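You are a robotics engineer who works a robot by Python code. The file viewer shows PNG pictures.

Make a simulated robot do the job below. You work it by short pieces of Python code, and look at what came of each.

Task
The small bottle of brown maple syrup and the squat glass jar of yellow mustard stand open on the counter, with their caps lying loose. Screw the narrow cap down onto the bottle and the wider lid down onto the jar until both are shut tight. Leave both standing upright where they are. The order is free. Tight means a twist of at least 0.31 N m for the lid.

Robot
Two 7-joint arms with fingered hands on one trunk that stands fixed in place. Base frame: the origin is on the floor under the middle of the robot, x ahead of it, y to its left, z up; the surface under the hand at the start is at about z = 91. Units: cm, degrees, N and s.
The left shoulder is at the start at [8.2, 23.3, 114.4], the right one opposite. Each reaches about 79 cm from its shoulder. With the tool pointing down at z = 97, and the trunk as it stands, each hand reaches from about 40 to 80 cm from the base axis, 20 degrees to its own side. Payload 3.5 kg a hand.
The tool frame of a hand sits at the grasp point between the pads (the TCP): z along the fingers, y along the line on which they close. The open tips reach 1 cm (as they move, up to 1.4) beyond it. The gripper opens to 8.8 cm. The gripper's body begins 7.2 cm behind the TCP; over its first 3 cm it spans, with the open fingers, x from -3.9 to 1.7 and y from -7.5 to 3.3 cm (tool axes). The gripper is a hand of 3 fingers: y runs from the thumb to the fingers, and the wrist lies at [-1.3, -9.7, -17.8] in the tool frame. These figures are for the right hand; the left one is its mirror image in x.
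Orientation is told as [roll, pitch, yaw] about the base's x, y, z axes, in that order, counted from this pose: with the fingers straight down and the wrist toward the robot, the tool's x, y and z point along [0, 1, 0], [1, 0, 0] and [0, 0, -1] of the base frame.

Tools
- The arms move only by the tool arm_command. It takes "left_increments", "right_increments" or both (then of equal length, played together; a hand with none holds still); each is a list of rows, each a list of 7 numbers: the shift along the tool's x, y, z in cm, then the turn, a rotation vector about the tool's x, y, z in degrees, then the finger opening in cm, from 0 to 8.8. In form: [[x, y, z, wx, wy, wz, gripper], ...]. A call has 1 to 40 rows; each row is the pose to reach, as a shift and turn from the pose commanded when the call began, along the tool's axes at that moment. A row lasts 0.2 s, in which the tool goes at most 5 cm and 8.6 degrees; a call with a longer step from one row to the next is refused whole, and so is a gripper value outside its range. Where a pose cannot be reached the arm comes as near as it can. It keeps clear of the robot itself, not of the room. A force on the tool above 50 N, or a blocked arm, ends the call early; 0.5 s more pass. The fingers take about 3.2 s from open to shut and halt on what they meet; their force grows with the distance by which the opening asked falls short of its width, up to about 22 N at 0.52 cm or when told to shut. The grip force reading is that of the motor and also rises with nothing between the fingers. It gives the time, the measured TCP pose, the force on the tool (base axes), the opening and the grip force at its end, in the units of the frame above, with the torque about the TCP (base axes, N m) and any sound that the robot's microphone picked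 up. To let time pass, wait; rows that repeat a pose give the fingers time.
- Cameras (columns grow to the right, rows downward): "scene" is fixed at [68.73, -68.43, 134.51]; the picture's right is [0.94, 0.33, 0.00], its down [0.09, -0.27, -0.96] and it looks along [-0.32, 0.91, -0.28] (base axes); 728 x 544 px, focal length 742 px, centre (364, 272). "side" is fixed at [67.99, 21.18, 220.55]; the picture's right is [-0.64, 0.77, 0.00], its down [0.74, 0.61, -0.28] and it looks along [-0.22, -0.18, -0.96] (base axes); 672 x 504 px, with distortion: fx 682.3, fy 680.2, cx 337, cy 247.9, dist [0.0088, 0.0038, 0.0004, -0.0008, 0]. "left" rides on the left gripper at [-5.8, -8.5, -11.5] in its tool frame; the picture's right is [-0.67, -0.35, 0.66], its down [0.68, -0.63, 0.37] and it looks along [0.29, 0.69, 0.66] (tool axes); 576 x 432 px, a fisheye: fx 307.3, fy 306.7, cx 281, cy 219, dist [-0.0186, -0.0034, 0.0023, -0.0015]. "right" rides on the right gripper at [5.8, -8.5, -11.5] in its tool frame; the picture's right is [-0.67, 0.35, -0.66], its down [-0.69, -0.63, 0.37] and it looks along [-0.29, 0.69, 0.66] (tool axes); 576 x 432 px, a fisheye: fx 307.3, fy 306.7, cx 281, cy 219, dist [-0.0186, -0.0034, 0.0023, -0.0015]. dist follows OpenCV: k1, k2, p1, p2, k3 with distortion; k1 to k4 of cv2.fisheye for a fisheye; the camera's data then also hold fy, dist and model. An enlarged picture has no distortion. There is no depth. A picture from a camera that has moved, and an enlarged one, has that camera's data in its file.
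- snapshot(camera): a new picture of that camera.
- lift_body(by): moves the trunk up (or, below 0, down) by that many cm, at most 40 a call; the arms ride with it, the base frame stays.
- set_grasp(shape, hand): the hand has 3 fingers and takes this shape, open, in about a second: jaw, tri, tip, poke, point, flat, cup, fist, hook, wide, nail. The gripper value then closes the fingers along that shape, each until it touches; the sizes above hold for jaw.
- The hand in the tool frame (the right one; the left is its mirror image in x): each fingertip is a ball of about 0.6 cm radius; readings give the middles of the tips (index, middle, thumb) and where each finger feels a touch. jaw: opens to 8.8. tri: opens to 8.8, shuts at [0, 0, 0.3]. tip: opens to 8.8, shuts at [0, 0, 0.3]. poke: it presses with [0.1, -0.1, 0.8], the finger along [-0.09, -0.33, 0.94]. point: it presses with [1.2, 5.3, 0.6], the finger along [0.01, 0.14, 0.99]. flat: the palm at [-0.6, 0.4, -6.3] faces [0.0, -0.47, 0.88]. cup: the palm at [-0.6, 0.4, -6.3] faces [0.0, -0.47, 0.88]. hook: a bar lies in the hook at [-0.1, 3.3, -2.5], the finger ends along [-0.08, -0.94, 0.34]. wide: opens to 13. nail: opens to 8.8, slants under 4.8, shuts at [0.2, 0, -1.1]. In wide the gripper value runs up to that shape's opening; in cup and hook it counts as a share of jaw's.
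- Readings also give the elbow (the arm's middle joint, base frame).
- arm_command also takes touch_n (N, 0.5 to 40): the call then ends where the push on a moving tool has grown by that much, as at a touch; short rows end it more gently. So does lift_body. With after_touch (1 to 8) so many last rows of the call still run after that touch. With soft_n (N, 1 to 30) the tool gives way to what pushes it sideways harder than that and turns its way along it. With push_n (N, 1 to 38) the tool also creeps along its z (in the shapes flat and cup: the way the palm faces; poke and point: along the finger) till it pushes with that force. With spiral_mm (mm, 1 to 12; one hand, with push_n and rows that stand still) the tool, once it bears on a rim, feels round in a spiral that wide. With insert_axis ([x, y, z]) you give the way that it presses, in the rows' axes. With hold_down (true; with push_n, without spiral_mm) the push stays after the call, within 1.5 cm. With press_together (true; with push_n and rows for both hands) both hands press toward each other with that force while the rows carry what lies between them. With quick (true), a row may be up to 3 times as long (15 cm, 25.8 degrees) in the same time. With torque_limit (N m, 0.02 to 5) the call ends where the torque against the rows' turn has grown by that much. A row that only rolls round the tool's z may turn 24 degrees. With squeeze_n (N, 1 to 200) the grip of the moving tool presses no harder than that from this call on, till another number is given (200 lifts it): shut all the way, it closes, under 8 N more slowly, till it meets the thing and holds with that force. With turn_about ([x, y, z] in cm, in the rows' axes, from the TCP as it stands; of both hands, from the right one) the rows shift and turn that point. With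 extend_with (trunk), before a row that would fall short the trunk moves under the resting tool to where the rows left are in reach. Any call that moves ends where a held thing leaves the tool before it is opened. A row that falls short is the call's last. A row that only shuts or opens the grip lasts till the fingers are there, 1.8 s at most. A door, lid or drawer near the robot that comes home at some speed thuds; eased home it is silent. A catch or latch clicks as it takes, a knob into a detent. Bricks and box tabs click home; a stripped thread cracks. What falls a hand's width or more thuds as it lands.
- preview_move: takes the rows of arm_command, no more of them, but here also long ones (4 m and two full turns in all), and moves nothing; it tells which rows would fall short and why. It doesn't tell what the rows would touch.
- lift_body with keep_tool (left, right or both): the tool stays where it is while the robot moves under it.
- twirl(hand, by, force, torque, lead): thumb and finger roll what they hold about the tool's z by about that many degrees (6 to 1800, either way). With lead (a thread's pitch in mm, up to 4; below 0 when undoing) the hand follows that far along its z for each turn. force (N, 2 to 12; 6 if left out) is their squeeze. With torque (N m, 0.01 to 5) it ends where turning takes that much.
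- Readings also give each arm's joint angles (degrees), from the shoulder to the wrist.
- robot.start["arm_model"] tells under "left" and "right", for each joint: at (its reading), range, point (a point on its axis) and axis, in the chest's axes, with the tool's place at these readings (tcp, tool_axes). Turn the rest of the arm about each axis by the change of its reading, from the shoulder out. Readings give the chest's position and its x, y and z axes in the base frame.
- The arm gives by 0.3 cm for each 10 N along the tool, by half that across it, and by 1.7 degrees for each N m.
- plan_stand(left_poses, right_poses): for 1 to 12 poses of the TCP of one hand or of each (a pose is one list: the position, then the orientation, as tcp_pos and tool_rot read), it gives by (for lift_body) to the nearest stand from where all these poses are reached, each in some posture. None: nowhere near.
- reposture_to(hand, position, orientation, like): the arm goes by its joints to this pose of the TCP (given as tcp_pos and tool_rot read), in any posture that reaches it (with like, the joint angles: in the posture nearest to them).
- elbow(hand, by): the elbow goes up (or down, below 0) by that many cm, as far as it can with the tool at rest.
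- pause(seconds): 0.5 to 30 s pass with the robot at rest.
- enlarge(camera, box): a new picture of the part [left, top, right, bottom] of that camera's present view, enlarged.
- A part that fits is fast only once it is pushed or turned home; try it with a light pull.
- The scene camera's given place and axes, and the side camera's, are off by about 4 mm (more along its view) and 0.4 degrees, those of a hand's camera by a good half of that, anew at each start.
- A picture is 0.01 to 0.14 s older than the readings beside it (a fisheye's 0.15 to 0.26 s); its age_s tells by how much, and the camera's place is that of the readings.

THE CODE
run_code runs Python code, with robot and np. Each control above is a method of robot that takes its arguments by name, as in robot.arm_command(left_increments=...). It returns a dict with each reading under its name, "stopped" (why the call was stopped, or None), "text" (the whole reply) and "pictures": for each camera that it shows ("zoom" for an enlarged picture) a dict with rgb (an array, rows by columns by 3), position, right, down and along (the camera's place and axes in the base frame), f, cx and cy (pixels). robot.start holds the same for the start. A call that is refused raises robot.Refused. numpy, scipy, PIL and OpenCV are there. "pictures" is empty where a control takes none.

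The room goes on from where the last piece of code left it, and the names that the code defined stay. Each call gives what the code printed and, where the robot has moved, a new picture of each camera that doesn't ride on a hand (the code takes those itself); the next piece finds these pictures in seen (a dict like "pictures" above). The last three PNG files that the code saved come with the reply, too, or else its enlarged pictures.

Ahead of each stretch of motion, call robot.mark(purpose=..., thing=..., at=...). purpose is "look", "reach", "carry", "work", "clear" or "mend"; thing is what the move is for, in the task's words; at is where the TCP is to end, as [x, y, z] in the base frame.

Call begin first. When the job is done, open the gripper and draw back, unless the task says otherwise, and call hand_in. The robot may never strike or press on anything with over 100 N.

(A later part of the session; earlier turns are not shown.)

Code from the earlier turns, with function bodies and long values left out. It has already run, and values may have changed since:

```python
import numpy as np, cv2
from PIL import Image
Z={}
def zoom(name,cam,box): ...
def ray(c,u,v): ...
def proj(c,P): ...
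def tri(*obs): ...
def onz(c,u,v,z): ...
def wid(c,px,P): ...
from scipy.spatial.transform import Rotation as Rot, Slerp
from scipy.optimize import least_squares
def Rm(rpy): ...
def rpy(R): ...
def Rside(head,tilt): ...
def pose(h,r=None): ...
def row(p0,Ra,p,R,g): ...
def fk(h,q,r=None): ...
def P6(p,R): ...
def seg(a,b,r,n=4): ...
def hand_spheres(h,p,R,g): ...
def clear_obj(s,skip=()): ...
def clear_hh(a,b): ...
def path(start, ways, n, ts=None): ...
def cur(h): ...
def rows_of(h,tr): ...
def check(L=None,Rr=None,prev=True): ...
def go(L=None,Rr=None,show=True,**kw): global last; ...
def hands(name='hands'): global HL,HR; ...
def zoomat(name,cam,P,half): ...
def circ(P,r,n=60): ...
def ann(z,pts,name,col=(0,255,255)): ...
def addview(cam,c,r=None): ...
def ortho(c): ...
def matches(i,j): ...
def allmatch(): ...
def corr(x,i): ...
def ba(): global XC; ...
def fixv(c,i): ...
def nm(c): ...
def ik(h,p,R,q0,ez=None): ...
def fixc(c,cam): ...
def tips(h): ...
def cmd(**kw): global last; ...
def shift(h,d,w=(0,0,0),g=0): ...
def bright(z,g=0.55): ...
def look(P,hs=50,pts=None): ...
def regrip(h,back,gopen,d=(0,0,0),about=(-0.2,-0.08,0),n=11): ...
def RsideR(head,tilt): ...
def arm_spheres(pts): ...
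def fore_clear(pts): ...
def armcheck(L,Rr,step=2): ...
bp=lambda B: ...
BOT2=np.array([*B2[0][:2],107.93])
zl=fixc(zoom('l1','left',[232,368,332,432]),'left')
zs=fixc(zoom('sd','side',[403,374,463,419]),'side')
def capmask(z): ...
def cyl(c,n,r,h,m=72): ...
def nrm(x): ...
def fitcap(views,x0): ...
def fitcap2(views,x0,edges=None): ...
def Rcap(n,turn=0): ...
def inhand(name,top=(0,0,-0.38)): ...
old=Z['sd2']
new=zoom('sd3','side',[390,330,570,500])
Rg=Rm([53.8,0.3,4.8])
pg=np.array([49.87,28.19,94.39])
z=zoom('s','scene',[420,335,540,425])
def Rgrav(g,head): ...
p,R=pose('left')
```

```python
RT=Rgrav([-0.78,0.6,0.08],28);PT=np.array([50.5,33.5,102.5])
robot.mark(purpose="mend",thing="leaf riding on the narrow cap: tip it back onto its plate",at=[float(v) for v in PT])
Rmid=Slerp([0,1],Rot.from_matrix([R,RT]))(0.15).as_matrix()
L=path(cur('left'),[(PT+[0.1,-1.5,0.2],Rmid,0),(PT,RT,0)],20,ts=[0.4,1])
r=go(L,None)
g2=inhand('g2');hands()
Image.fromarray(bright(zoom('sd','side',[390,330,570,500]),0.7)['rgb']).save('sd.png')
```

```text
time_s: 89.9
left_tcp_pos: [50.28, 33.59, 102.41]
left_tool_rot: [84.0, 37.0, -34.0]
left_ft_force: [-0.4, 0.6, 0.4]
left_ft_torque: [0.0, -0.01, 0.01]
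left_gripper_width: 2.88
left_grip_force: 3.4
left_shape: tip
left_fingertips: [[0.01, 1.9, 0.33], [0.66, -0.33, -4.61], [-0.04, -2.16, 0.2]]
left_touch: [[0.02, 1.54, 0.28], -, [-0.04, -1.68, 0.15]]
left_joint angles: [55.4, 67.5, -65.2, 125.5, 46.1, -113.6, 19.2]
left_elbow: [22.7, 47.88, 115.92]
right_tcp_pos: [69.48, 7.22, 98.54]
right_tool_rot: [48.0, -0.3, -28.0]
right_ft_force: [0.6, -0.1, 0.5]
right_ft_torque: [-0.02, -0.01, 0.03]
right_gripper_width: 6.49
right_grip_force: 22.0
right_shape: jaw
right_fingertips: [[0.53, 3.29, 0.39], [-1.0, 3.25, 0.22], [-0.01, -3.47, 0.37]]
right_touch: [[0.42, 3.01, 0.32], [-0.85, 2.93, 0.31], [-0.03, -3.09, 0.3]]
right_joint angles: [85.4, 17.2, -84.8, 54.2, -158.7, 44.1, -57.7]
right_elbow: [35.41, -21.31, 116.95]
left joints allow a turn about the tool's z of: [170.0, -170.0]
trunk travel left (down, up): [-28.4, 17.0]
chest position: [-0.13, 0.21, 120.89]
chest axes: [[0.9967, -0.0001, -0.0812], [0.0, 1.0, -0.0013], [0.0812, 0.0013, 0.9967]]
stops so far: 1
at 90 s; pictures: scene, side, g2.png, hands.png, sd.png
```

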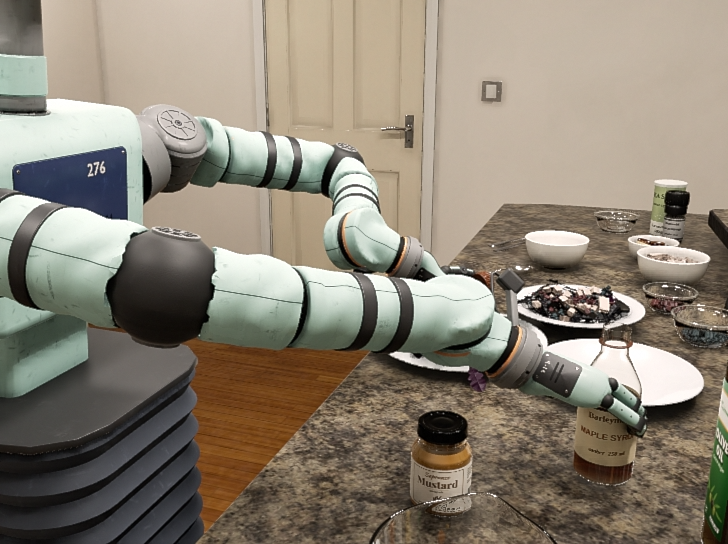

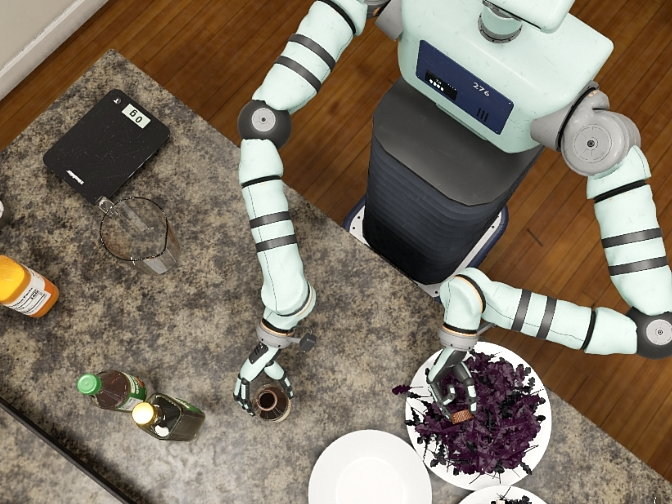

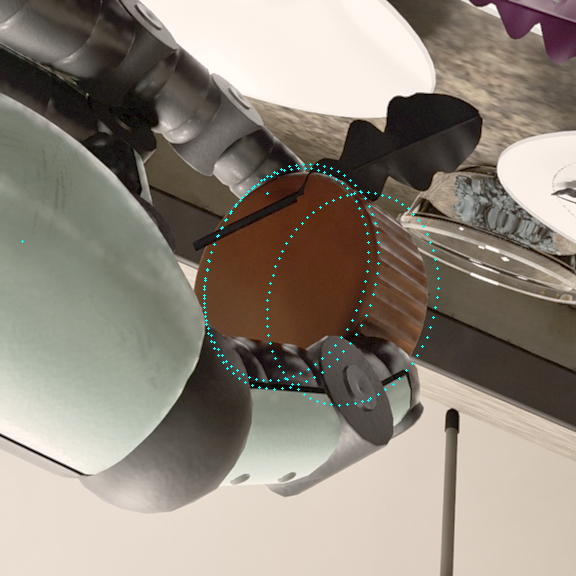

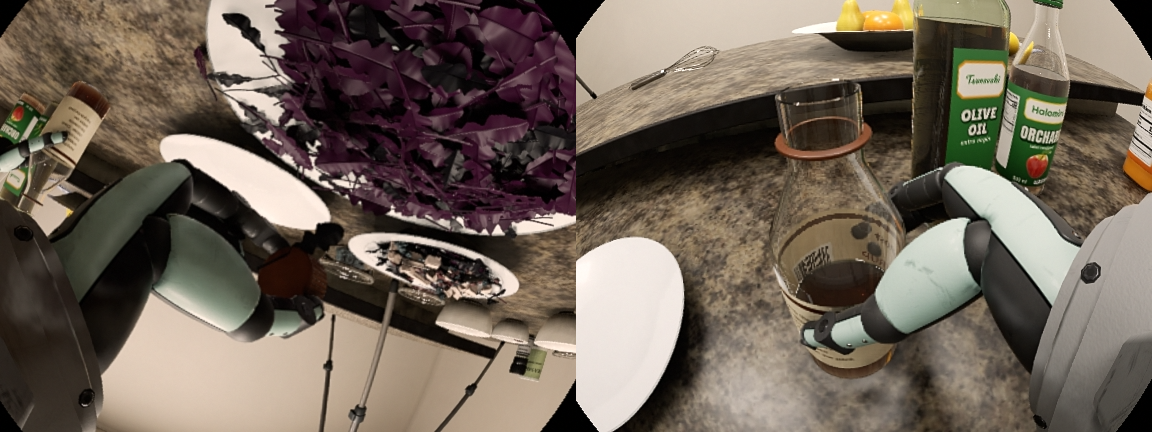

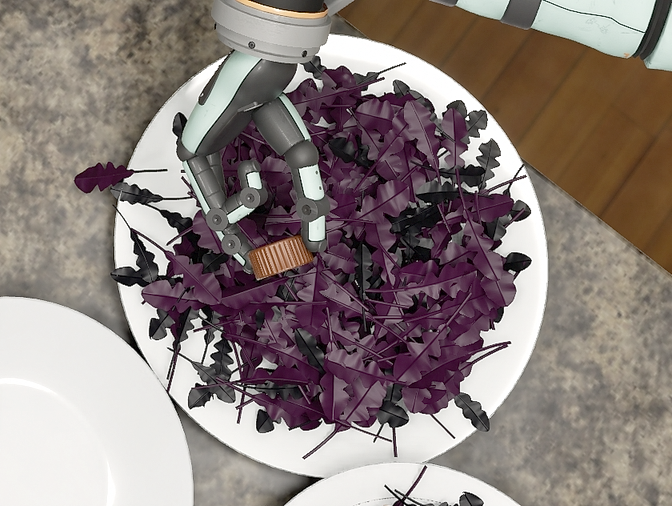

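```python
Image.fromarray(bright(zoom('sd','side',[432,395,488,437]),0.55)['rgb']).save('sd.png')
Image.fromarray(bright(zoom('g3','left',[262,205,356,285]),0.5)['rgb']).save('g3.png')
Image.fromarray(bright(zoom('s','scene',[435,250,515,310]),0.6)['rgb']).save('s.png')
```

```text
at 90 s; pictures: sd.png, g3.png, s.png
```

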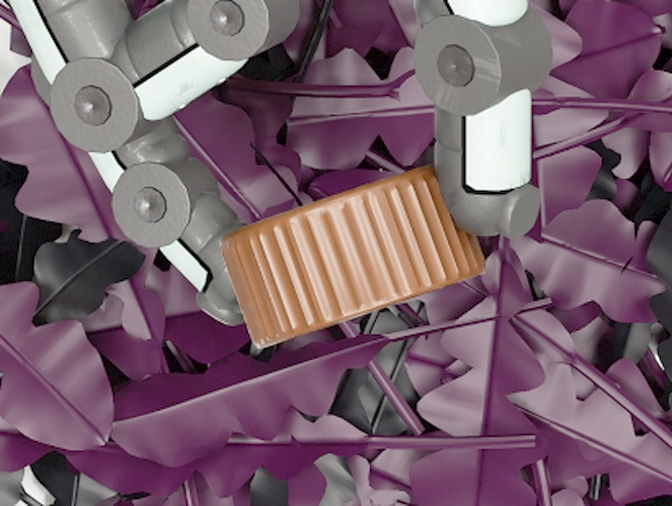

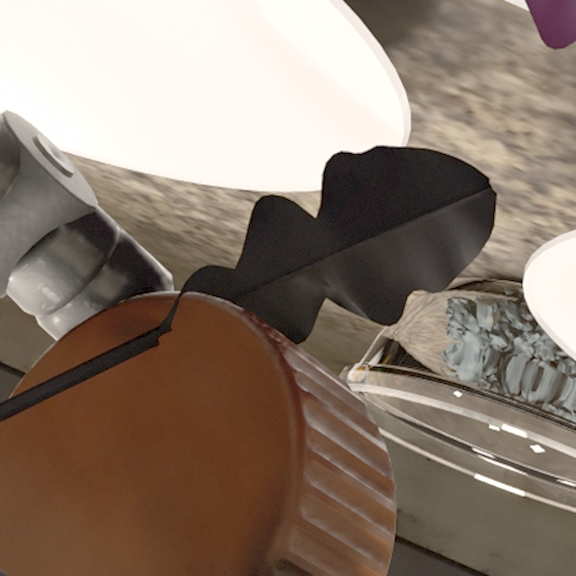

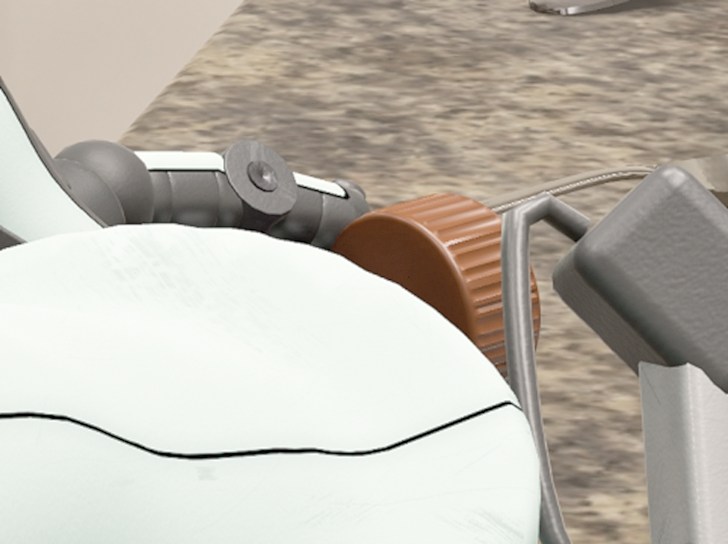

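```python
R2=Rm([0,0,26]);offL=np.array([0.05,-0.08,0]);H2=np.array([*BOT2[:2],110.1])-R2@offL
p,R=pose('left');SL=Slerp([0,1],Rot.from_matrix([R,Rm([0,0,12])]))
L=path(cur('left'),[(np.array([53,30,107.5]),SL(0.3).as_matrix(),0),(np.array([61,20,112.5]),SL(0.75).as_matrix(),0),(np.array([67.4,11.3,112.6]),Rm([0,0,12]),0),(H2,R2,0)],24,ts=[0.25,0.6,0.83,1])
check(L,None);armcheck(L,None,3)
```

```text
hand-hand 4.9 {'Lneck': 1.1, 'Lcab': 1.6, 'Rbot': -0.0, 'Rneck': 1.3, 'Rjarlid': 4.2, 'Rsh': 0.5}
left max step 2.69 7.9
every row is in reach
left fingertips at the last pose, as now bent (base frame): [[71.2, 8.0, 109.7], [69.0, 7.7, 114.6], [67.5, 6.2, 109.8]]
2 [  57.   65.  -60.  124.   54. -118.   26.] [  85.   16.  -85.   53. -158.   43.  -59.] hh 16.7 {'cab': 3.2} {'bot': -0.3, 'neck': 1.1, 'jarlid': 3.5, 'sh': 0.3} (18.0, 12.6) [ 24.  47. 116.] [ 35. -21. 117.]
5 [  61.   61.  -54.  119.   66. -124.   38.] [  85.   16.  -85.   53. -158.   43.  -59.] hh 14.8 {} {'bot': -0.3, 'neck': 1.1, 'jarlid': 3.5, 'sh': 0.3} (19.6, 13.6) [ 26.  45. 116.] [ 35. -21. 117.]
8 [  67.   55.  -49.  109.   78. -129.   53.] [  85.   16.  -85.   53. -158.   43.  -59.] hh 11.7 {} {'bot': -0.3, 'neck': 1.1, 'jarlid': 3.5, 'sh': 0.3} (20.8, 15.2) [ 29.  42. 117.] [ 35. -21. 117.]
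11 [  75.   46.  -45.   94.   83. -129.   67.] [  85.   16.  -85.   53. -158.   43.  -59.] hh 9.8 {} {'bot': -0.3, 'neck': 1.1, 'jarlid': 3.5, 'sh': 0.3} (21.8, 15.8) [ 32.  38. 118.] [ 35. -21. 117.]
14 [  80.   37.  -42.   77.   79. -121.   76.] [  85.   16.  -85.   53. -158.   43.  -59.] hh 7.2 {} {'bot': -0.3, 'neck': 1.1, 'jarlid': 3.5, 'sh': 0.3} (22.6, 16.5) [ 34.  32. 119.] [ 35. -21. 117.]
17 [  86.   27.  -41.   59.   73. -108.   81.] [  85.   16.  -85.   53. -158.   43.  -59.] hh 5.1 {} {'bot': -0.3, 'neck': 1.1, 'jarlid': 3.5, 'sh': 0.3} (23.9, 18.1) [ 36.  27. 121.] [ 35. -21. 117.]
20 [  91.   18.  -44.   44.   68. -104.   87.] [  85.   16.  -85.   53. -158.   43.  -59.] hh 5.5 {'neck': 2.5} {'bot': -0.3, 'neck': 1.1, 'jarlid': 3.5, 'sh': 0.3} (25.4, 20.4) [ 36.  22. 122.] [ 35. -21. 117.]
23 [  94.   12.  -46.   32.   65. -100.   90.] [  85.   16.  -85.   53. -158.   43.  -59.] hh 4.8 {'neck': 1.1} {'bot': -0.3, 'neck': 1.1, 'jarlid': 3.5, 'sh': 0.3} (26.2, 22.3) [ 35.  18. 123.] [ 35. -21. 117.]
at 90 s; pictures: scene, side
```

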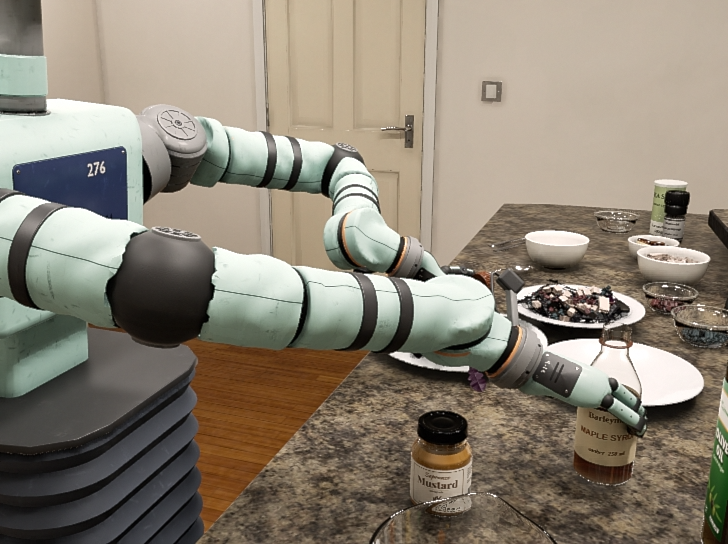

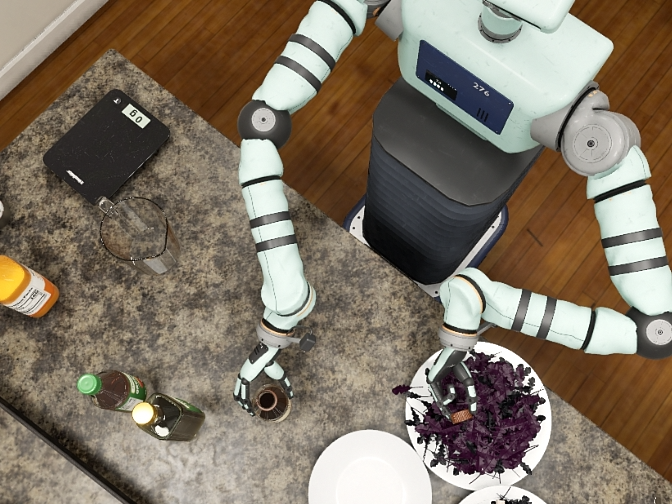

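```python
robot.mark(purpose="carry",thing="narrow cap",at=[float(BOT2[0]),float(BOT2[1]),108.2])
r=go(L,None)
p,R=pose('left');c=p+R@offL
pts=np.r_[bp(BOT2),circ(c+[0,0,0.36],1.6),circ(c-[0,0,1.22],1.67)]
look(BOT2+[0,0,1],55,pts);print(c,BOT2)
```

```text
time_s: 95.2
left_tcp_pos: [69.6, 7.08, 109.99]
left_tool_rot: [0.3, 0.3, 26.1]
left_ft_force: [0.6, 0.3, 0.8]
left_ft_torque: [0.04, -0.03, 0.07]
left_gripper_width: 2.88
left_grip_force: 4.2
left_shape: tip
left_fingertips: [[0.01, 1.9, 0.33], [0.66, -0.33, -4.61], [-0.04, -2.16, 0.2]]
left_touch: [[-0.07, 1.65, 0.33], -, [0.05, -1.69, 0.1]]
left_joint angles: [94.6, 12.1, -44.6, 31.4, 63.9, -100.8, 89.5]
left_elbow: [35.23, 17.56, 123.15]
right_tcp_pos: [69.45, 7.1, 98.5]
right_tool_rot: [48.1, -0.3, -27.9]
right_ft_force: [-0.6, 0.8, -0.3]
right_ft_torque: [-0.01, 0.02, -0.03]
right_gripper_width: 6.45
right_grip_force: 22.2
right_shape: jaw
right_fingertips: [[0.53, 3.29, 0.39], [-0.99, 3.17, 0.21], [-0.01, -3.47, 0.37]]
right_touch: [[0.51, 2.94, 0.37], [-0.89, 2.81, 0.26], [0.01, -3.12, 0.32]]
right_joint angles: [85.5, 17.4, -84.8, 54.7, -158.8, 44.4, -57.6]
right_elbow: [35.17, -21.75, 116.93]
left joints allow a turn about the tool's z of: [70.0, 0.0]
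trunk travel left (down, up): [-28.4, 17.0]
chest position: [-0.16, 0.11, 120.86]
chest axes: [[0.9966, 0.0, -0.0824], [0.0, 1.0, 0.0], [0.0824, 0.0, 0.9966]]
stops so far: 1
[ 69.50616335   7.08970672 109.99068067] [ 69.22   7.24 107.93]
at 95 s; pictures: scene, side, s.png, r1.png, l1.png
```

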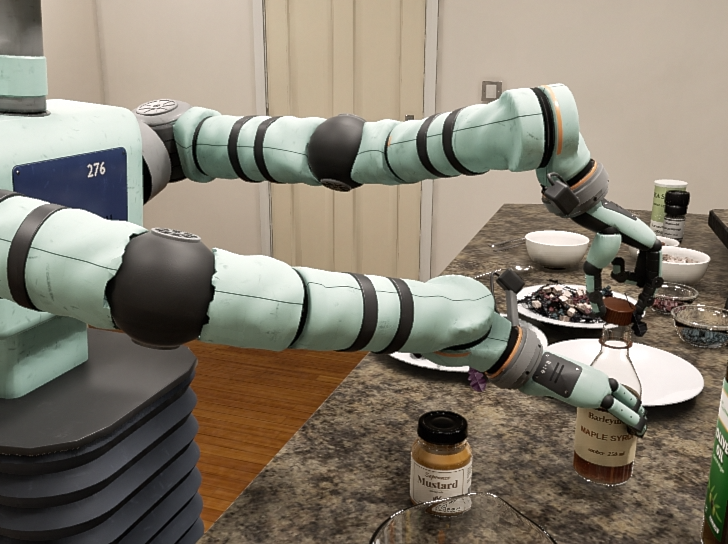

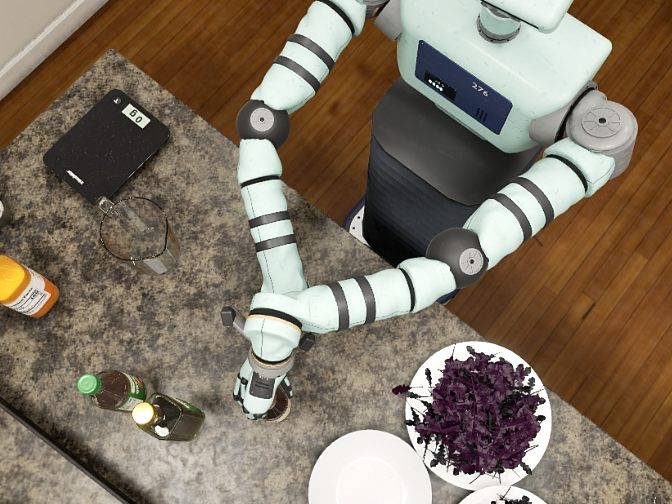

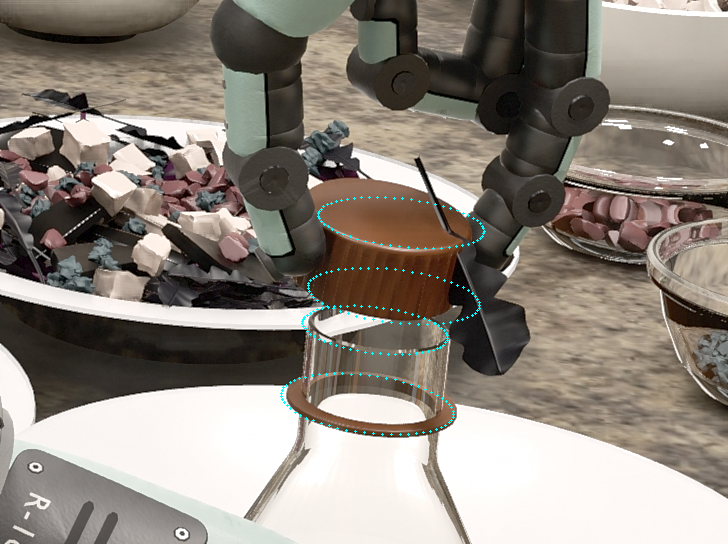

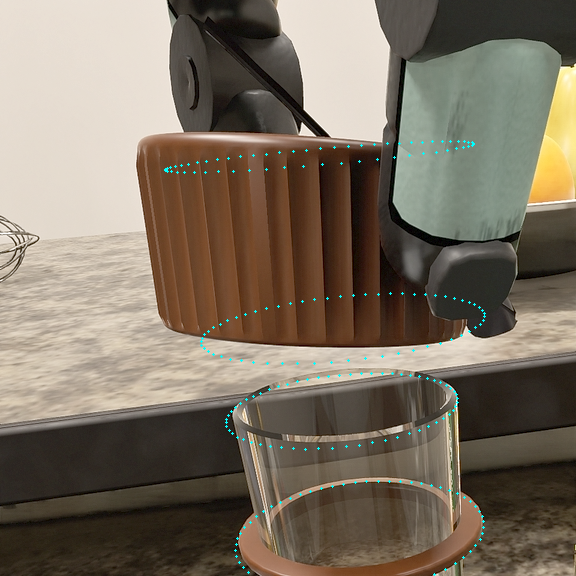

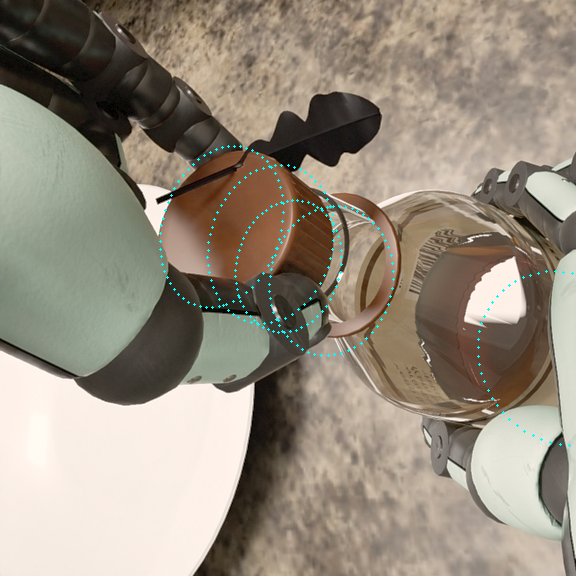

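```python
vs=fixc(Z['s'],'scene');vr=fixc(Z['r1'],'right');vl=fixc(Z['l1'],'left')
def dpoly(poly,pts):
    c=cv2.convexHull(poly.astype(np.float32))[:,0].astype(float);a=c;b=np.roll(c,-1,0);e=b-a;nn=np.stack([e[:,1],-e[:,0]],1);nn/=np.linalg.norm(nn,axis=1)[:,None]+1e-9
    if ((c.mean(0)-a)*nn).sum(1).mean()>0: nn=-nn
    return ((np.array(pts,float)[:,None]-a[None])*nn[None]).sum(2).max(1)
def fitman(obs_,x0):
    def f(x):
        P=cyl(x[:3],nrm(x[3:5]),1.67,1.6,90);res=[]
        for z,kind,pp in obs_:
            Q={'sil':P,'top':P[:180],'bot':P[180:]}[kind];res.append(dpoly(proj(z,Q),pp)*wid(z,1,x0[:3]))
        return np.concatenate(res)
    s=least_squares(f,x0,diff_step=None,x_scale=1,jac=lambda x:np.stack([(f(x+d)-f(x-d))/0.004 for d in np.eye(5)*0.002],1));n=nrm(s.x[3:5])
    print(s.x.round(3),'res',np.abs(s.fun).mean().round(3),'tilt',np.degrees(np.arccos(n[2])).round(1),'az',np.degrees(np.arctan2(n[1],n[0])).round(1),'bottom',(s.x[:3]-1.6*n).round(2));return s.x
o1=[(vs,'top',[(320,184),(360,179),(400,185),(450,206),(473,235),(420,254),(360,247),(325,228)]),(vs,'bot',[(340,310),(400,321),(440,316)])]
o2=[(vr,'sil',[(136,158),(148,240),(159,318),(160,135),(220,131),(300,134),(380,142),(175,332),(230,341),(320,346),(400,344),(455,337),(467,326)])]
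o3=[(vl,'sil',[(161,228),(180,182),(215,157),(250,151),(300,181),(333,230),(335,255)])]
x0=np.r_[c+[0,0,0.4],0,0]
xa=fitman(o1+o2,x0);xb=fitman(o1+o2+o3,x0);xr=fitman(o2,x0);xs=fitman(o1+o3,x0)
print('mouth',tri((vs,379,329),(vr,345,404)),'ring',tri((vs,371,406),(vr,362,532)))
P=cyl(xa[:3],nrm(xa[3:5]),1.67,1.6)
for n_,z in(('s',vs),('r1',vr),('l1',vl)): ann(bright(z,0.65),np.r_[P,tips('left')],n_)
```

```text
[ 69.241   7.226 110.456   0.08   -0.102] res 0.021 tilt 7.4 az -51.9 bottom [ 69.11   7.39 108.87]
[ 69.292   7.142 110.463   0.066  -0.091] res 0.056 tilt 6.4 az -54.0 bottom [ 69.19   7.29 108.87]
[ 69.318   7.225 110.41    0.105  -0.109] res 0.015 tilt 8.6 az -46.0 bottom [ 69.15   7.4  108.83]
[ 69.26    6.844 110.598   0.09   -0.103] res 0.024 tilt 7.8 az -49.0 bottom [ 69.12   7.01 109.01]
mouth (array([ 69.31,   7.21, 107.94]), [0.02, 0.02]) ring (array([ 69.31,   7.22, 106.24]), [0.02, 0.02])
at 95 s; pictures: s.png, r1.png, l1.png
```

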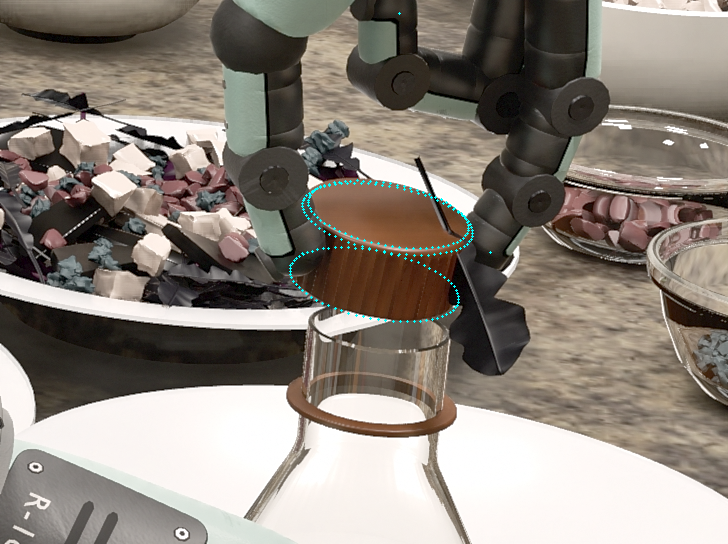

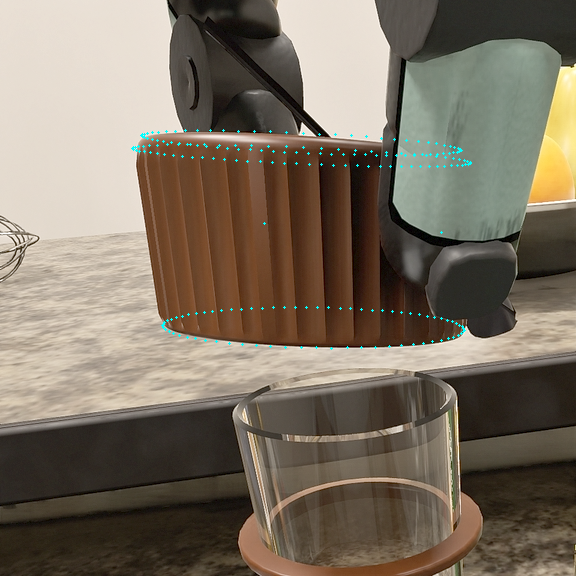

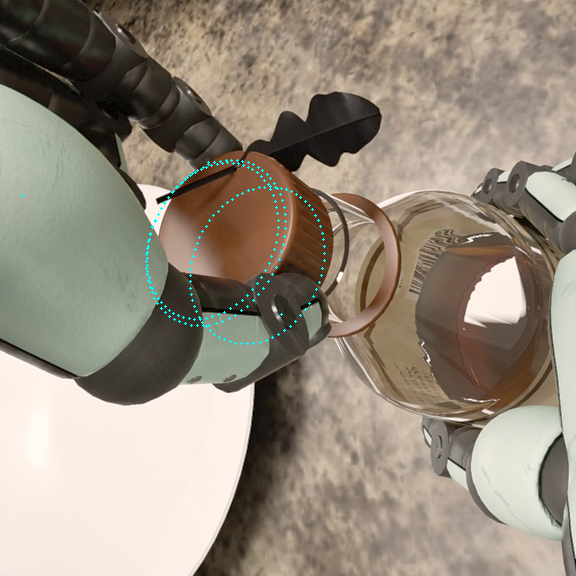

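```python
n=nrm([0.085,-0.103]);nb=nrm([-0.008,0]);ax=np.cross(n,nb);w=np.degrees(np.arcsin(np.linalg.norm(ax)))*ax/np.linalg.norm(ax)
p,R=pose('left');d=np.array([0.18,-0.17,-0.58])
rows=[shift('left',d*[t,t,t**1.5],R.T@w*t) for t in(0.15,0.45,0.8,1)]
r=cmd(left_increments=rows,turn_about=[0.25,-0.12,1.15])
BOT2=np.array([69.31,7.21,107.94])
pts=np.r_[circ(BOT2,1.4),cyl(BOT2+[0,0,1.95],np.array([0,0,1.]),1.67,1.6)]
look(BOT2+[0,0,0.5],55,pts)
```

```text
time_s: 96.6
left_tcp_pos: [69.74, 7.02, 109.51]
left_tool_rot: [-7.3, -2.1, 26.2]
left_ft_force: [-0.1, 0.2, -1.1]
left_ft_torque: [0.01, -0.04, 0.0]
left_gripper_width: 2.88
left_grip_force: 3.8
left_shape: tip
left_fingertips: [[0.01, 1.9, 0.33], [0.66, -0.33, -4.61], [-0.04, -2.16, 0.2]]
left_touch: [[0.0, 1.64, 0.27], -, [0.09, -1.71, 0.05]]
left_joint angles: [87.2, 18.2, -43.6, 48.2, 62.7, -100.7, 97.7]
left_elbow: [35.68, 21.97, 120.06]
right_tcp_pos: [69.46, 7.12, 98.49]
right_tool_rot: [48.1, -0.3, -27.9]
right_ft_force: [-0.9, 0.2, -0.4]
right_ft_torque: [0.02, 0.0, -0.02]
right_gripper_width: 6.45
right_grip_force: 22.6
right_shape: jaw
right_fingertips: [[0.53, 3.29, 0.39], [-0.99, 3.17, 0.21], [-0.01, -3.47, 0.37]]
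right_touch: [[0.39, 3.0, 0.29], [-0.95, 2.83, 0.29], [0.02, -3.0, 0.29]]
right_joint angles: [85.5, 17.4, -84.8, 54.7, -158.8, 44.4, -57.6]
right_elbow: [35.17, -21.75, 116.93]
left joints allow a turn about the tool's z of: [80.0, -20.0]
trunk travel left (down, up): [-28.4, 17.0]
chest position: [-0.15, 0.15, 120.86]
chest axes: [[0.9966, 0.0, -0.0825], [0.0, 1.0, -0.0004], [0.0825, 0.0003, 0.9966]]
stops so far: 1
at 97 s; pictures: scene, side, s.png, r1.png, l1.png
```

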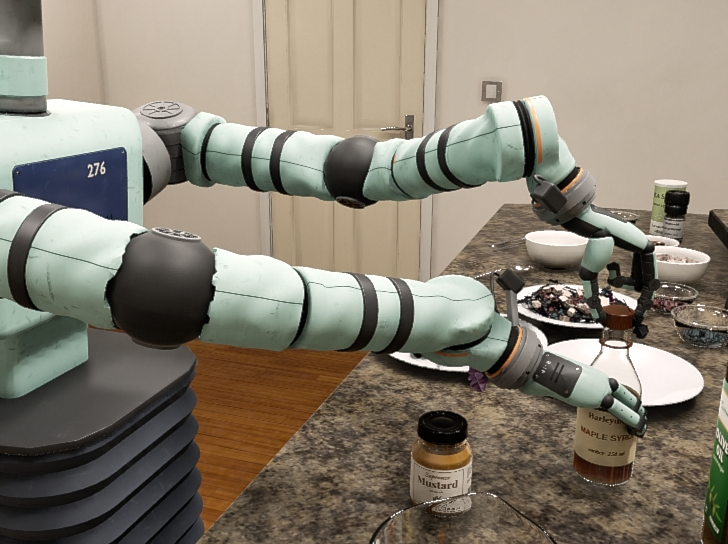

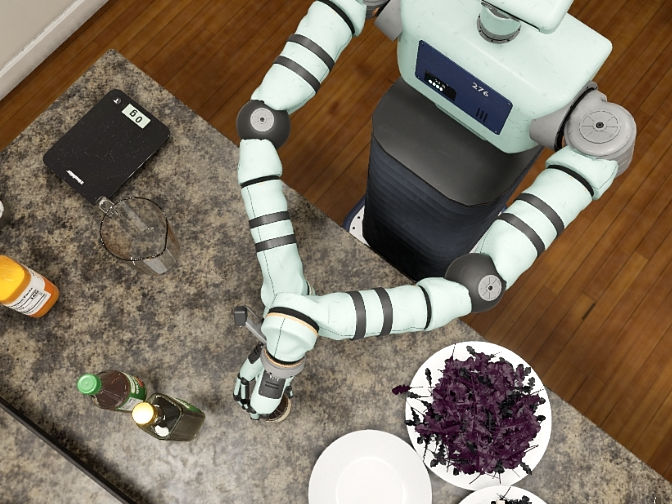

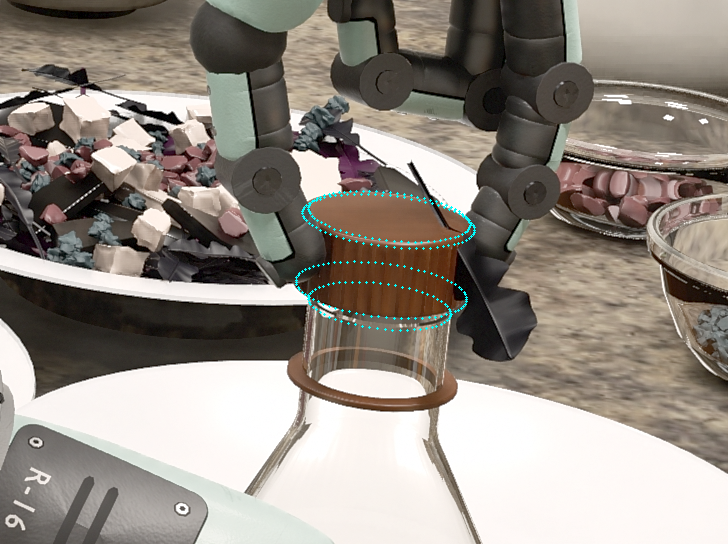

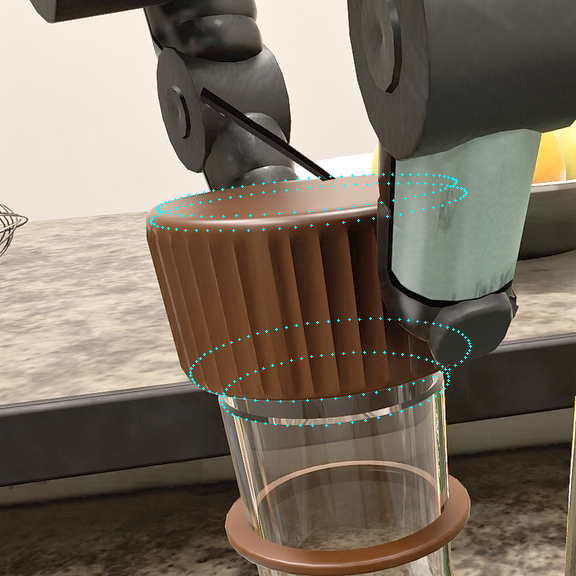

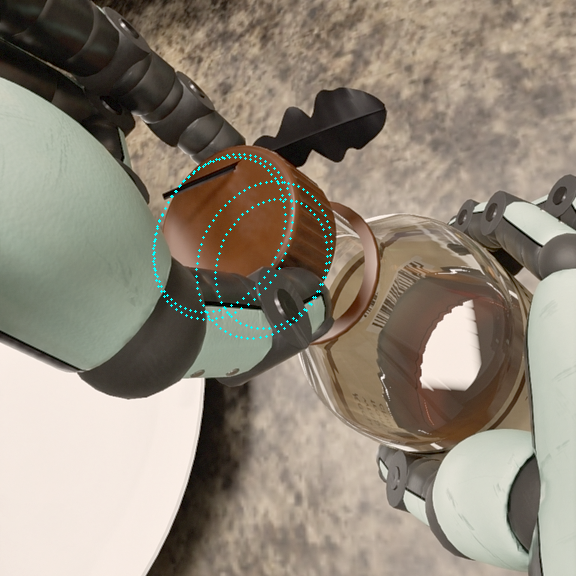

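```python
rows=[shift('left',[0.0,-0.03,-z]) for z in (0.25,0.5,0.7,0.9,1.05,1.2,1.32,1.44,1.56,1.68,1.8,1.92)]
r=cmd(left_increments=rows,touch_n=2)
pts=np.r_[circ([*BOT2[:2],106.25],1.7),cyl(np.array([*BOT2[:2],pose('left')[0][2]+0.4]),np.array([0,0,1.]),1.67,1.6)]
look(BOT2,55,pts)
```

```text
time_s: 99.0
left_tcp_pos: [69.68, 7.26, 108.3]
left_tool_rot: [-7.3, -2.1, 26.2]
left_ft_force: [0.5, 0.3, -0.4]
left_ft_torque: [-0.02, -0.02, 0.02]
left_gripper_width: 2.89
left_grip_force: 3.6
left_shape: tip
left_fingertips: [[0.01, 1.9, 0.33], [0.66, -0.33, -4.61], [0.02, -2.12, 0.17]]
left_touch: [[-0.07, 1.64, 0.29], -, [0.05, -1.69, 0.15]]
left_joint angles: [85.9, 18.1, -43.9, 48.9, 61.7, -99.8, 97.9]
left_elbow: [35.57, 22.19, 119.37]
right_tcp_pos: [69.44, 7.13, 98.5]
right_tool_rot: [48.1, -0.3, -27.9]
right_ft_force: [0.1, 0.0, 0.5]
right_ft_torque: [-0.01, -0.01, 0.0]
right_gripper_width: 6.42
right_grip_force: 22.1
right_shape: jaw
right_fingertips: [[0.53, 3.29, 0.39], [-0.99, 3.17, 0.21], [-0.1, -3.51, 0.44]]
right_touch: [[0.36, 3.02, 0.24], [-0.88, 2.78, 0.26], [-0.08, -3.15, 0.18]]
right_joint angles: [85.5, 17.4, -84.8, 54.7, -158.8, 44.4, -57.6]
right_elbow: [35.17, -21.75, 116.93]
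left joints allow a turn about the tool's z of: [80.0, -20.0]
trunk travel left (down, up): [-28.4, 17.0]
chest position: [-0.16, 0.14, 120.86]
chest axes: [[0.9966, 0.0, -0.0825], [0.0, 1.0, -0.0003], [0.0825, 0.0003, 0.9966]]
stops so far: 1
stopped in row 9 (left hand): the force on the tool changed by as much as was asked; the commanded pose now lies on the row's line, as far along as the tool got
at 100 s; pictures: scene, side, s.png, r1.png, l1.png
```

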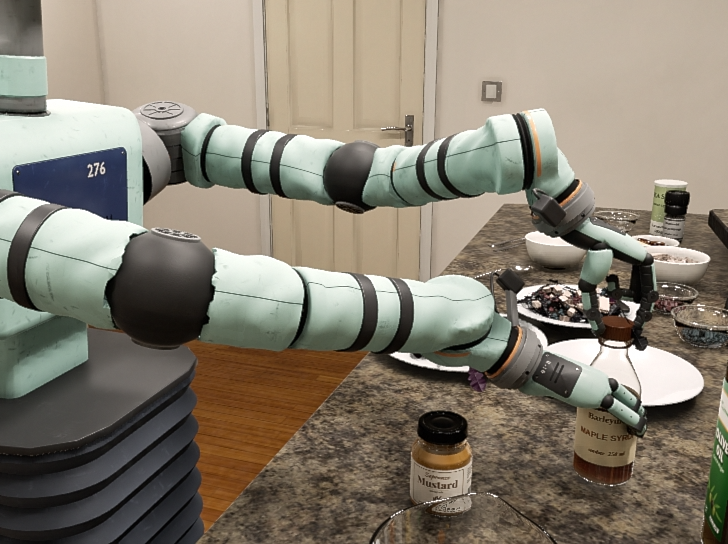

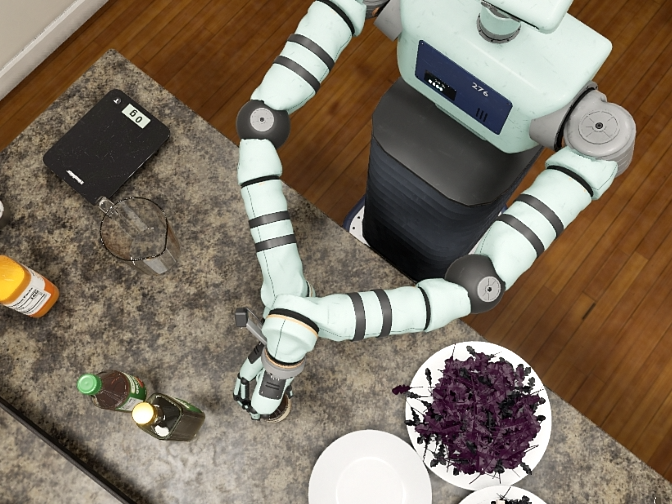

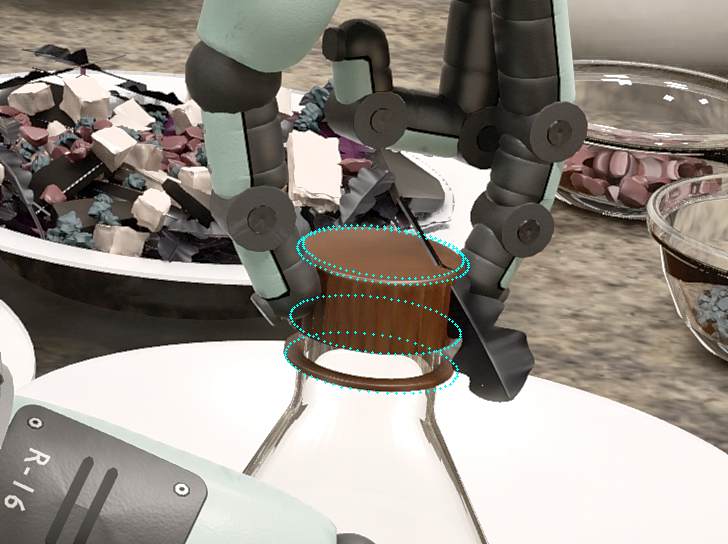

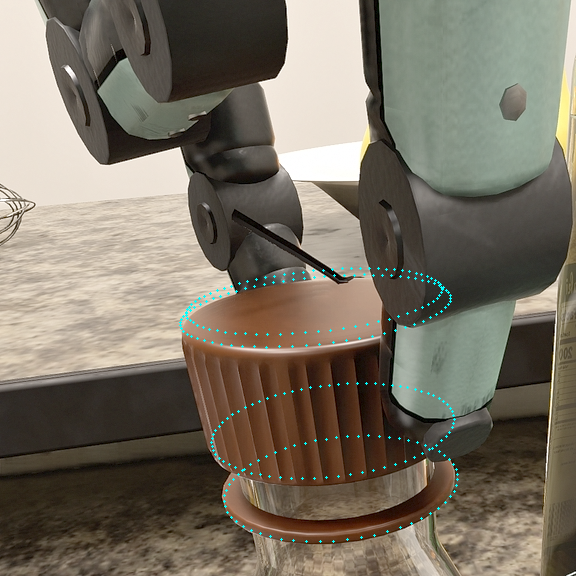

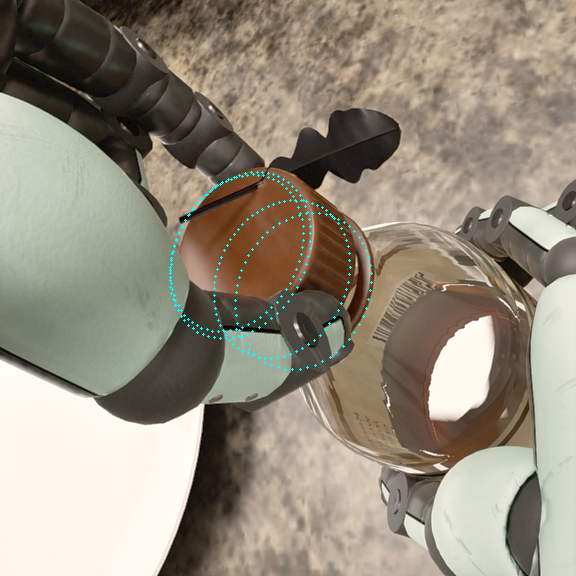

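```python
p,R=pose('left');axl=R.T@(-nb)
rows=[[0,0,0,*map(float,axl*a),0] for a in range(5,91,5)]
print(robot.preview_move(left_increments=rows)['text'])
```

```text
left hand would fall short: row 15, 16, 17, 18 (row 15: the arm is stretched; short by 0.3 cm and 5.0 degrees; no clear posture reaches the last pose from here; it does with the tool turned by [-10.0, -28.0, 3.0] degrees about the base axes; with extend_with the robot looks for a place from which the rows are in reach)
left fingertips at the last pose, as now bent (base frame): [[70.4, 5.4, 107.9], [70.5, 8.1, 112.6], [68.6, 9.0, 107.9]]
at 103 s; pictures: scene, side
```

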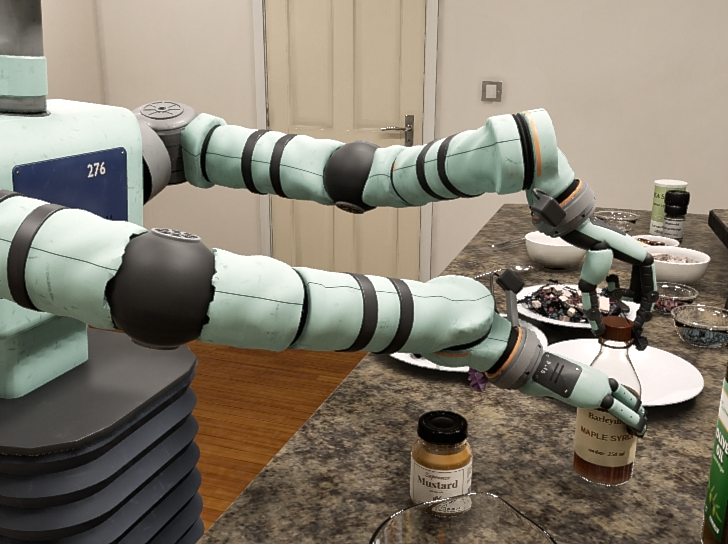

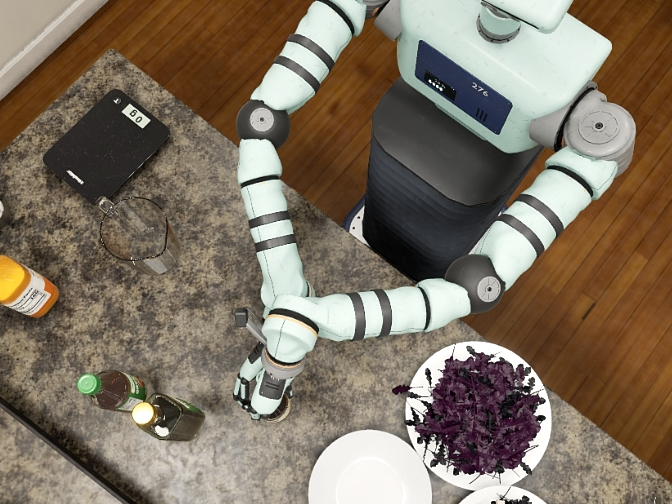

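```python
robot.mark(purpose="work",thing="narrow cap: screw onto the syrup bottle",at=[69.4,7.2,107.8])
rows=[[0,0,0,*map(float,axl*a),0] for a in (2,6,12,19,26,33,40,47,54,60,64,66)]
r=cmd(left_increments=rows,push_n=2,torque_limit=0.15,turn_about=[0.08,-0.12,0.3],squeeze_n=6)
look(BOT2,55,pts)
```

```text
time_s: 105.9
left_tcp_pos: [69.69, 6.97, 108.2]
left_tool_rot: [-7.1, -1.9, -39.9]
left_ft_force: [-2.6, 1.0, -0.5]
left_ft_torque: [0.04, 0.07, 0.03]
left_gripper_width: 2.66
left_grip_force: 6.0
left_shape: tip
left_fingertips: [[0.04, 1.78, 0.3], [0.67, -0.04, -4.95], [-0.09, -2.22, 0.31]]
left_touch: [[0.01, 1.48, 0.26], -, [-0.02, -1.82, 0.22]]
left_joint angles: [88.5, 18.5, -27.8, 25.6, 90.9, -81.4, 0.4]
left_elbow: [35.66, 22.05, 121.62]
right_tcp_pos: [69.49, 7.12, 98.47]
right_tool_rot: [48.1, -0.2, -28.1]
right_ft_force: [2.2, -0.6, -0.4]
right_ft_torque: [0.04, 0.06, -0.03]
right_gripper_width: 6.48
right_grip_force: 22.2
right_shape: jaw
right_fingertips: [[0.6, 3.38, 0.45], [-0.99, 3.17, 0.21], [0.12, -3.41, 0.39]]
right_touch: [[0.41, 3.08, 0.29], [-0.91, 2.91, 0.35], [-0.05, -3.13, 0.29]]
right_joint angles: [85.5, 17.3, -84.8, 54.5, -158.7, 44.4, -57.7]
right_elbow: [34.82, -21.41, 117.19]
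left joints allow a turn about the tool's z of: [0.0, -70.0]
trunk travel left (down, up): [-28.4, 17.0]
chest position: [-0.15, 0.15, 120.86]
chest axes: [[0.9966, 0.0, -0.0825], [0.0, 1.0, -0.0003], [0.0825, 0.0003, 0.9966]]
stops so far: 1
at 107 s; pictures: scene, side, s.png, r1.png, l1.png
```

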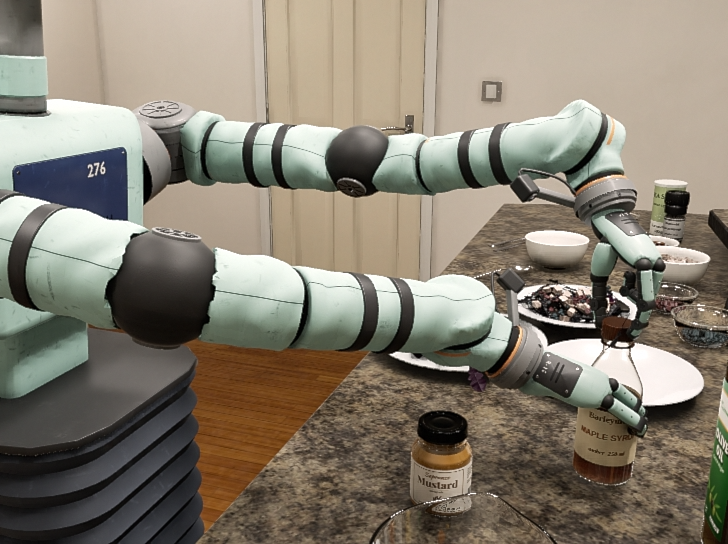

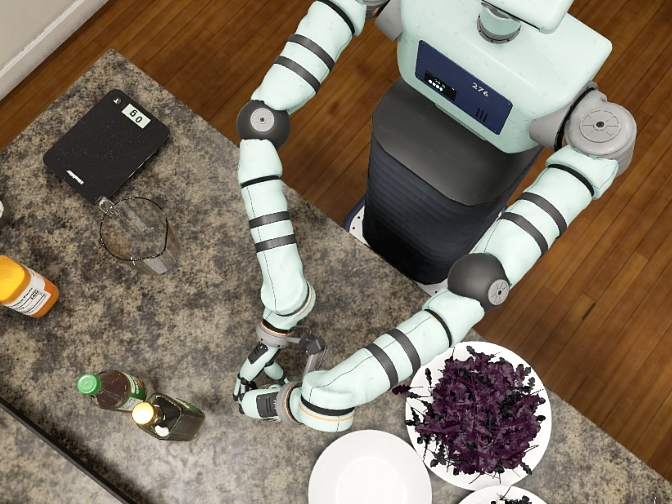

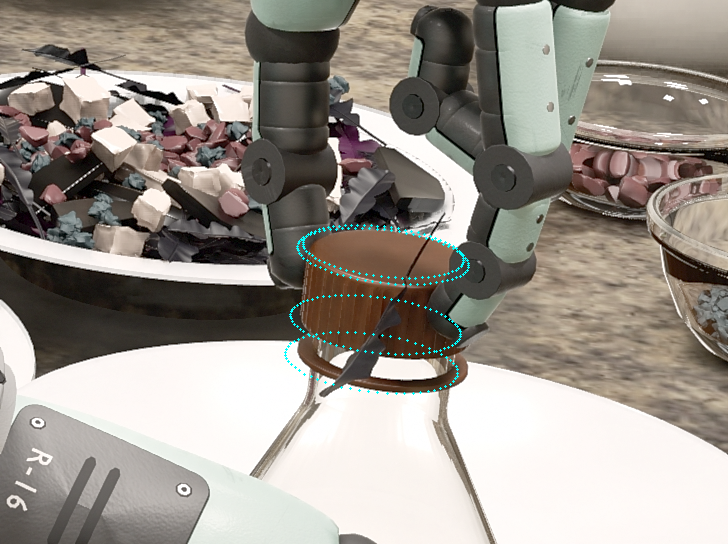

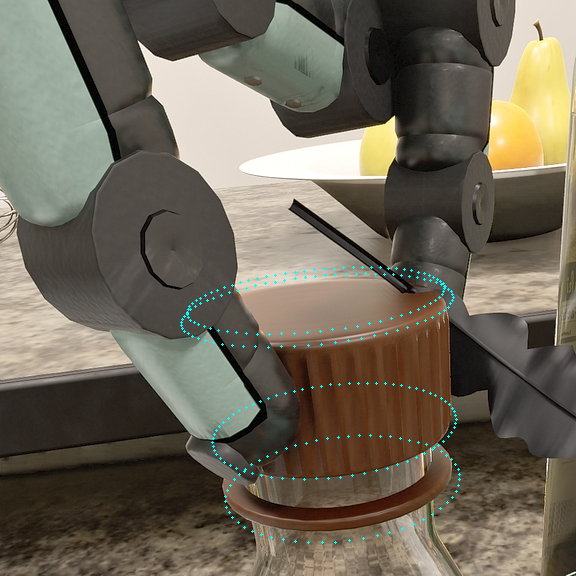

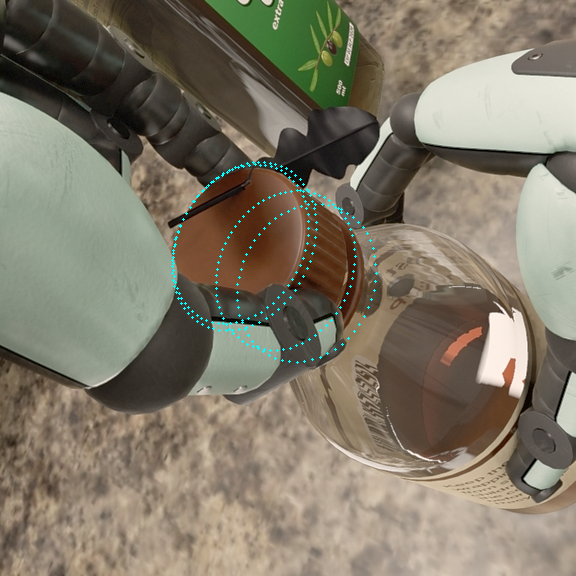

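```python
robot.mark(purpose="mend",thing="leaf stuck on the narrow cap: pluck it off",at=[69.5,4.3,107.5])
r=cmd(left_increments=[shift('left',[-0.2,0.05,0],g=5.0)])
hands()
Pl=np.array([69.5,4.8,107.5])
vs=fixc(zoomat('s','scene',Pl,45),'scene');vr=fixc(zoomat('r1','right',Pl,100),'right');vl=fixc(zoomat('l1','left',Pl,80),'left')
for n_,z in(('s',vs),('r1',vr),('l1',vl)): ann(bright(z,0.6),[Pl],n_)
```

```text
time_s: 108.9
left_tcp_pos: [69.36, 7.21, 108.14]
left_tool_rot: [-6.9, -2.1, -39.9]
left_ft_force: [0.4, -0.4, -0.3]
left_ft_torque: [-0.01, -0.01, -0.01]
left_gripper_width: 5.02
left_grip_force: 0.0
left_shape: tip
left_fingertips: [[-0.06, 2.99, 0.32], [0.64, -0.29, -4.07], [-0.03, -3.21, 0.23]]
left_joint angles: [86.2, 19.8, -28.1, 31.1, 90.6, -82.5, 3.6]
left_elbow: [36.0, 23.32, 120.3]
right_tcp_pos: [69.43, 7.15, 98.49]
right_tool_rot: [48.1, -0.2, -28.0]
right_ft_force: [-0.6, -1.0, -0.1]
right_ft_torque: [0.01, 0.07, 0.01]
right_gripper_width: 6.48
right_grip_force: 21.6
right_shape: jaw
right_fingertips: [[0.6, 3.38, 0.45], [-0.99, 3.17, 0.21], [-0.09, -3.4, 0.42]]
right_touch: [[0.41, 3.09, 0.26], [-0.9, 2.95, 0.39], [-0.16, -3.0, 0.33]]
right_joint angles: [85.5, 17.4, -84.8, 54.7, -158.6, 44.4, -57.7]
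right_elbow: [35.32, -21.26, 116.91]
left joints allow a turn about the tool's z of: [0.0, -70.0]
trunk travel left (down, up): [-28.4, 17.0]
chest position: [-0.11, 0.13, 120.81]
chest axes: [[0.9966, 0.0, -0.0823], [0.0, 1.0, -0.0005], [0.0823, 0.0005, 0.9966]]
stops so far: 1
at 110 s; pictures: scene, side, s.png, r1.png, l1.png
```

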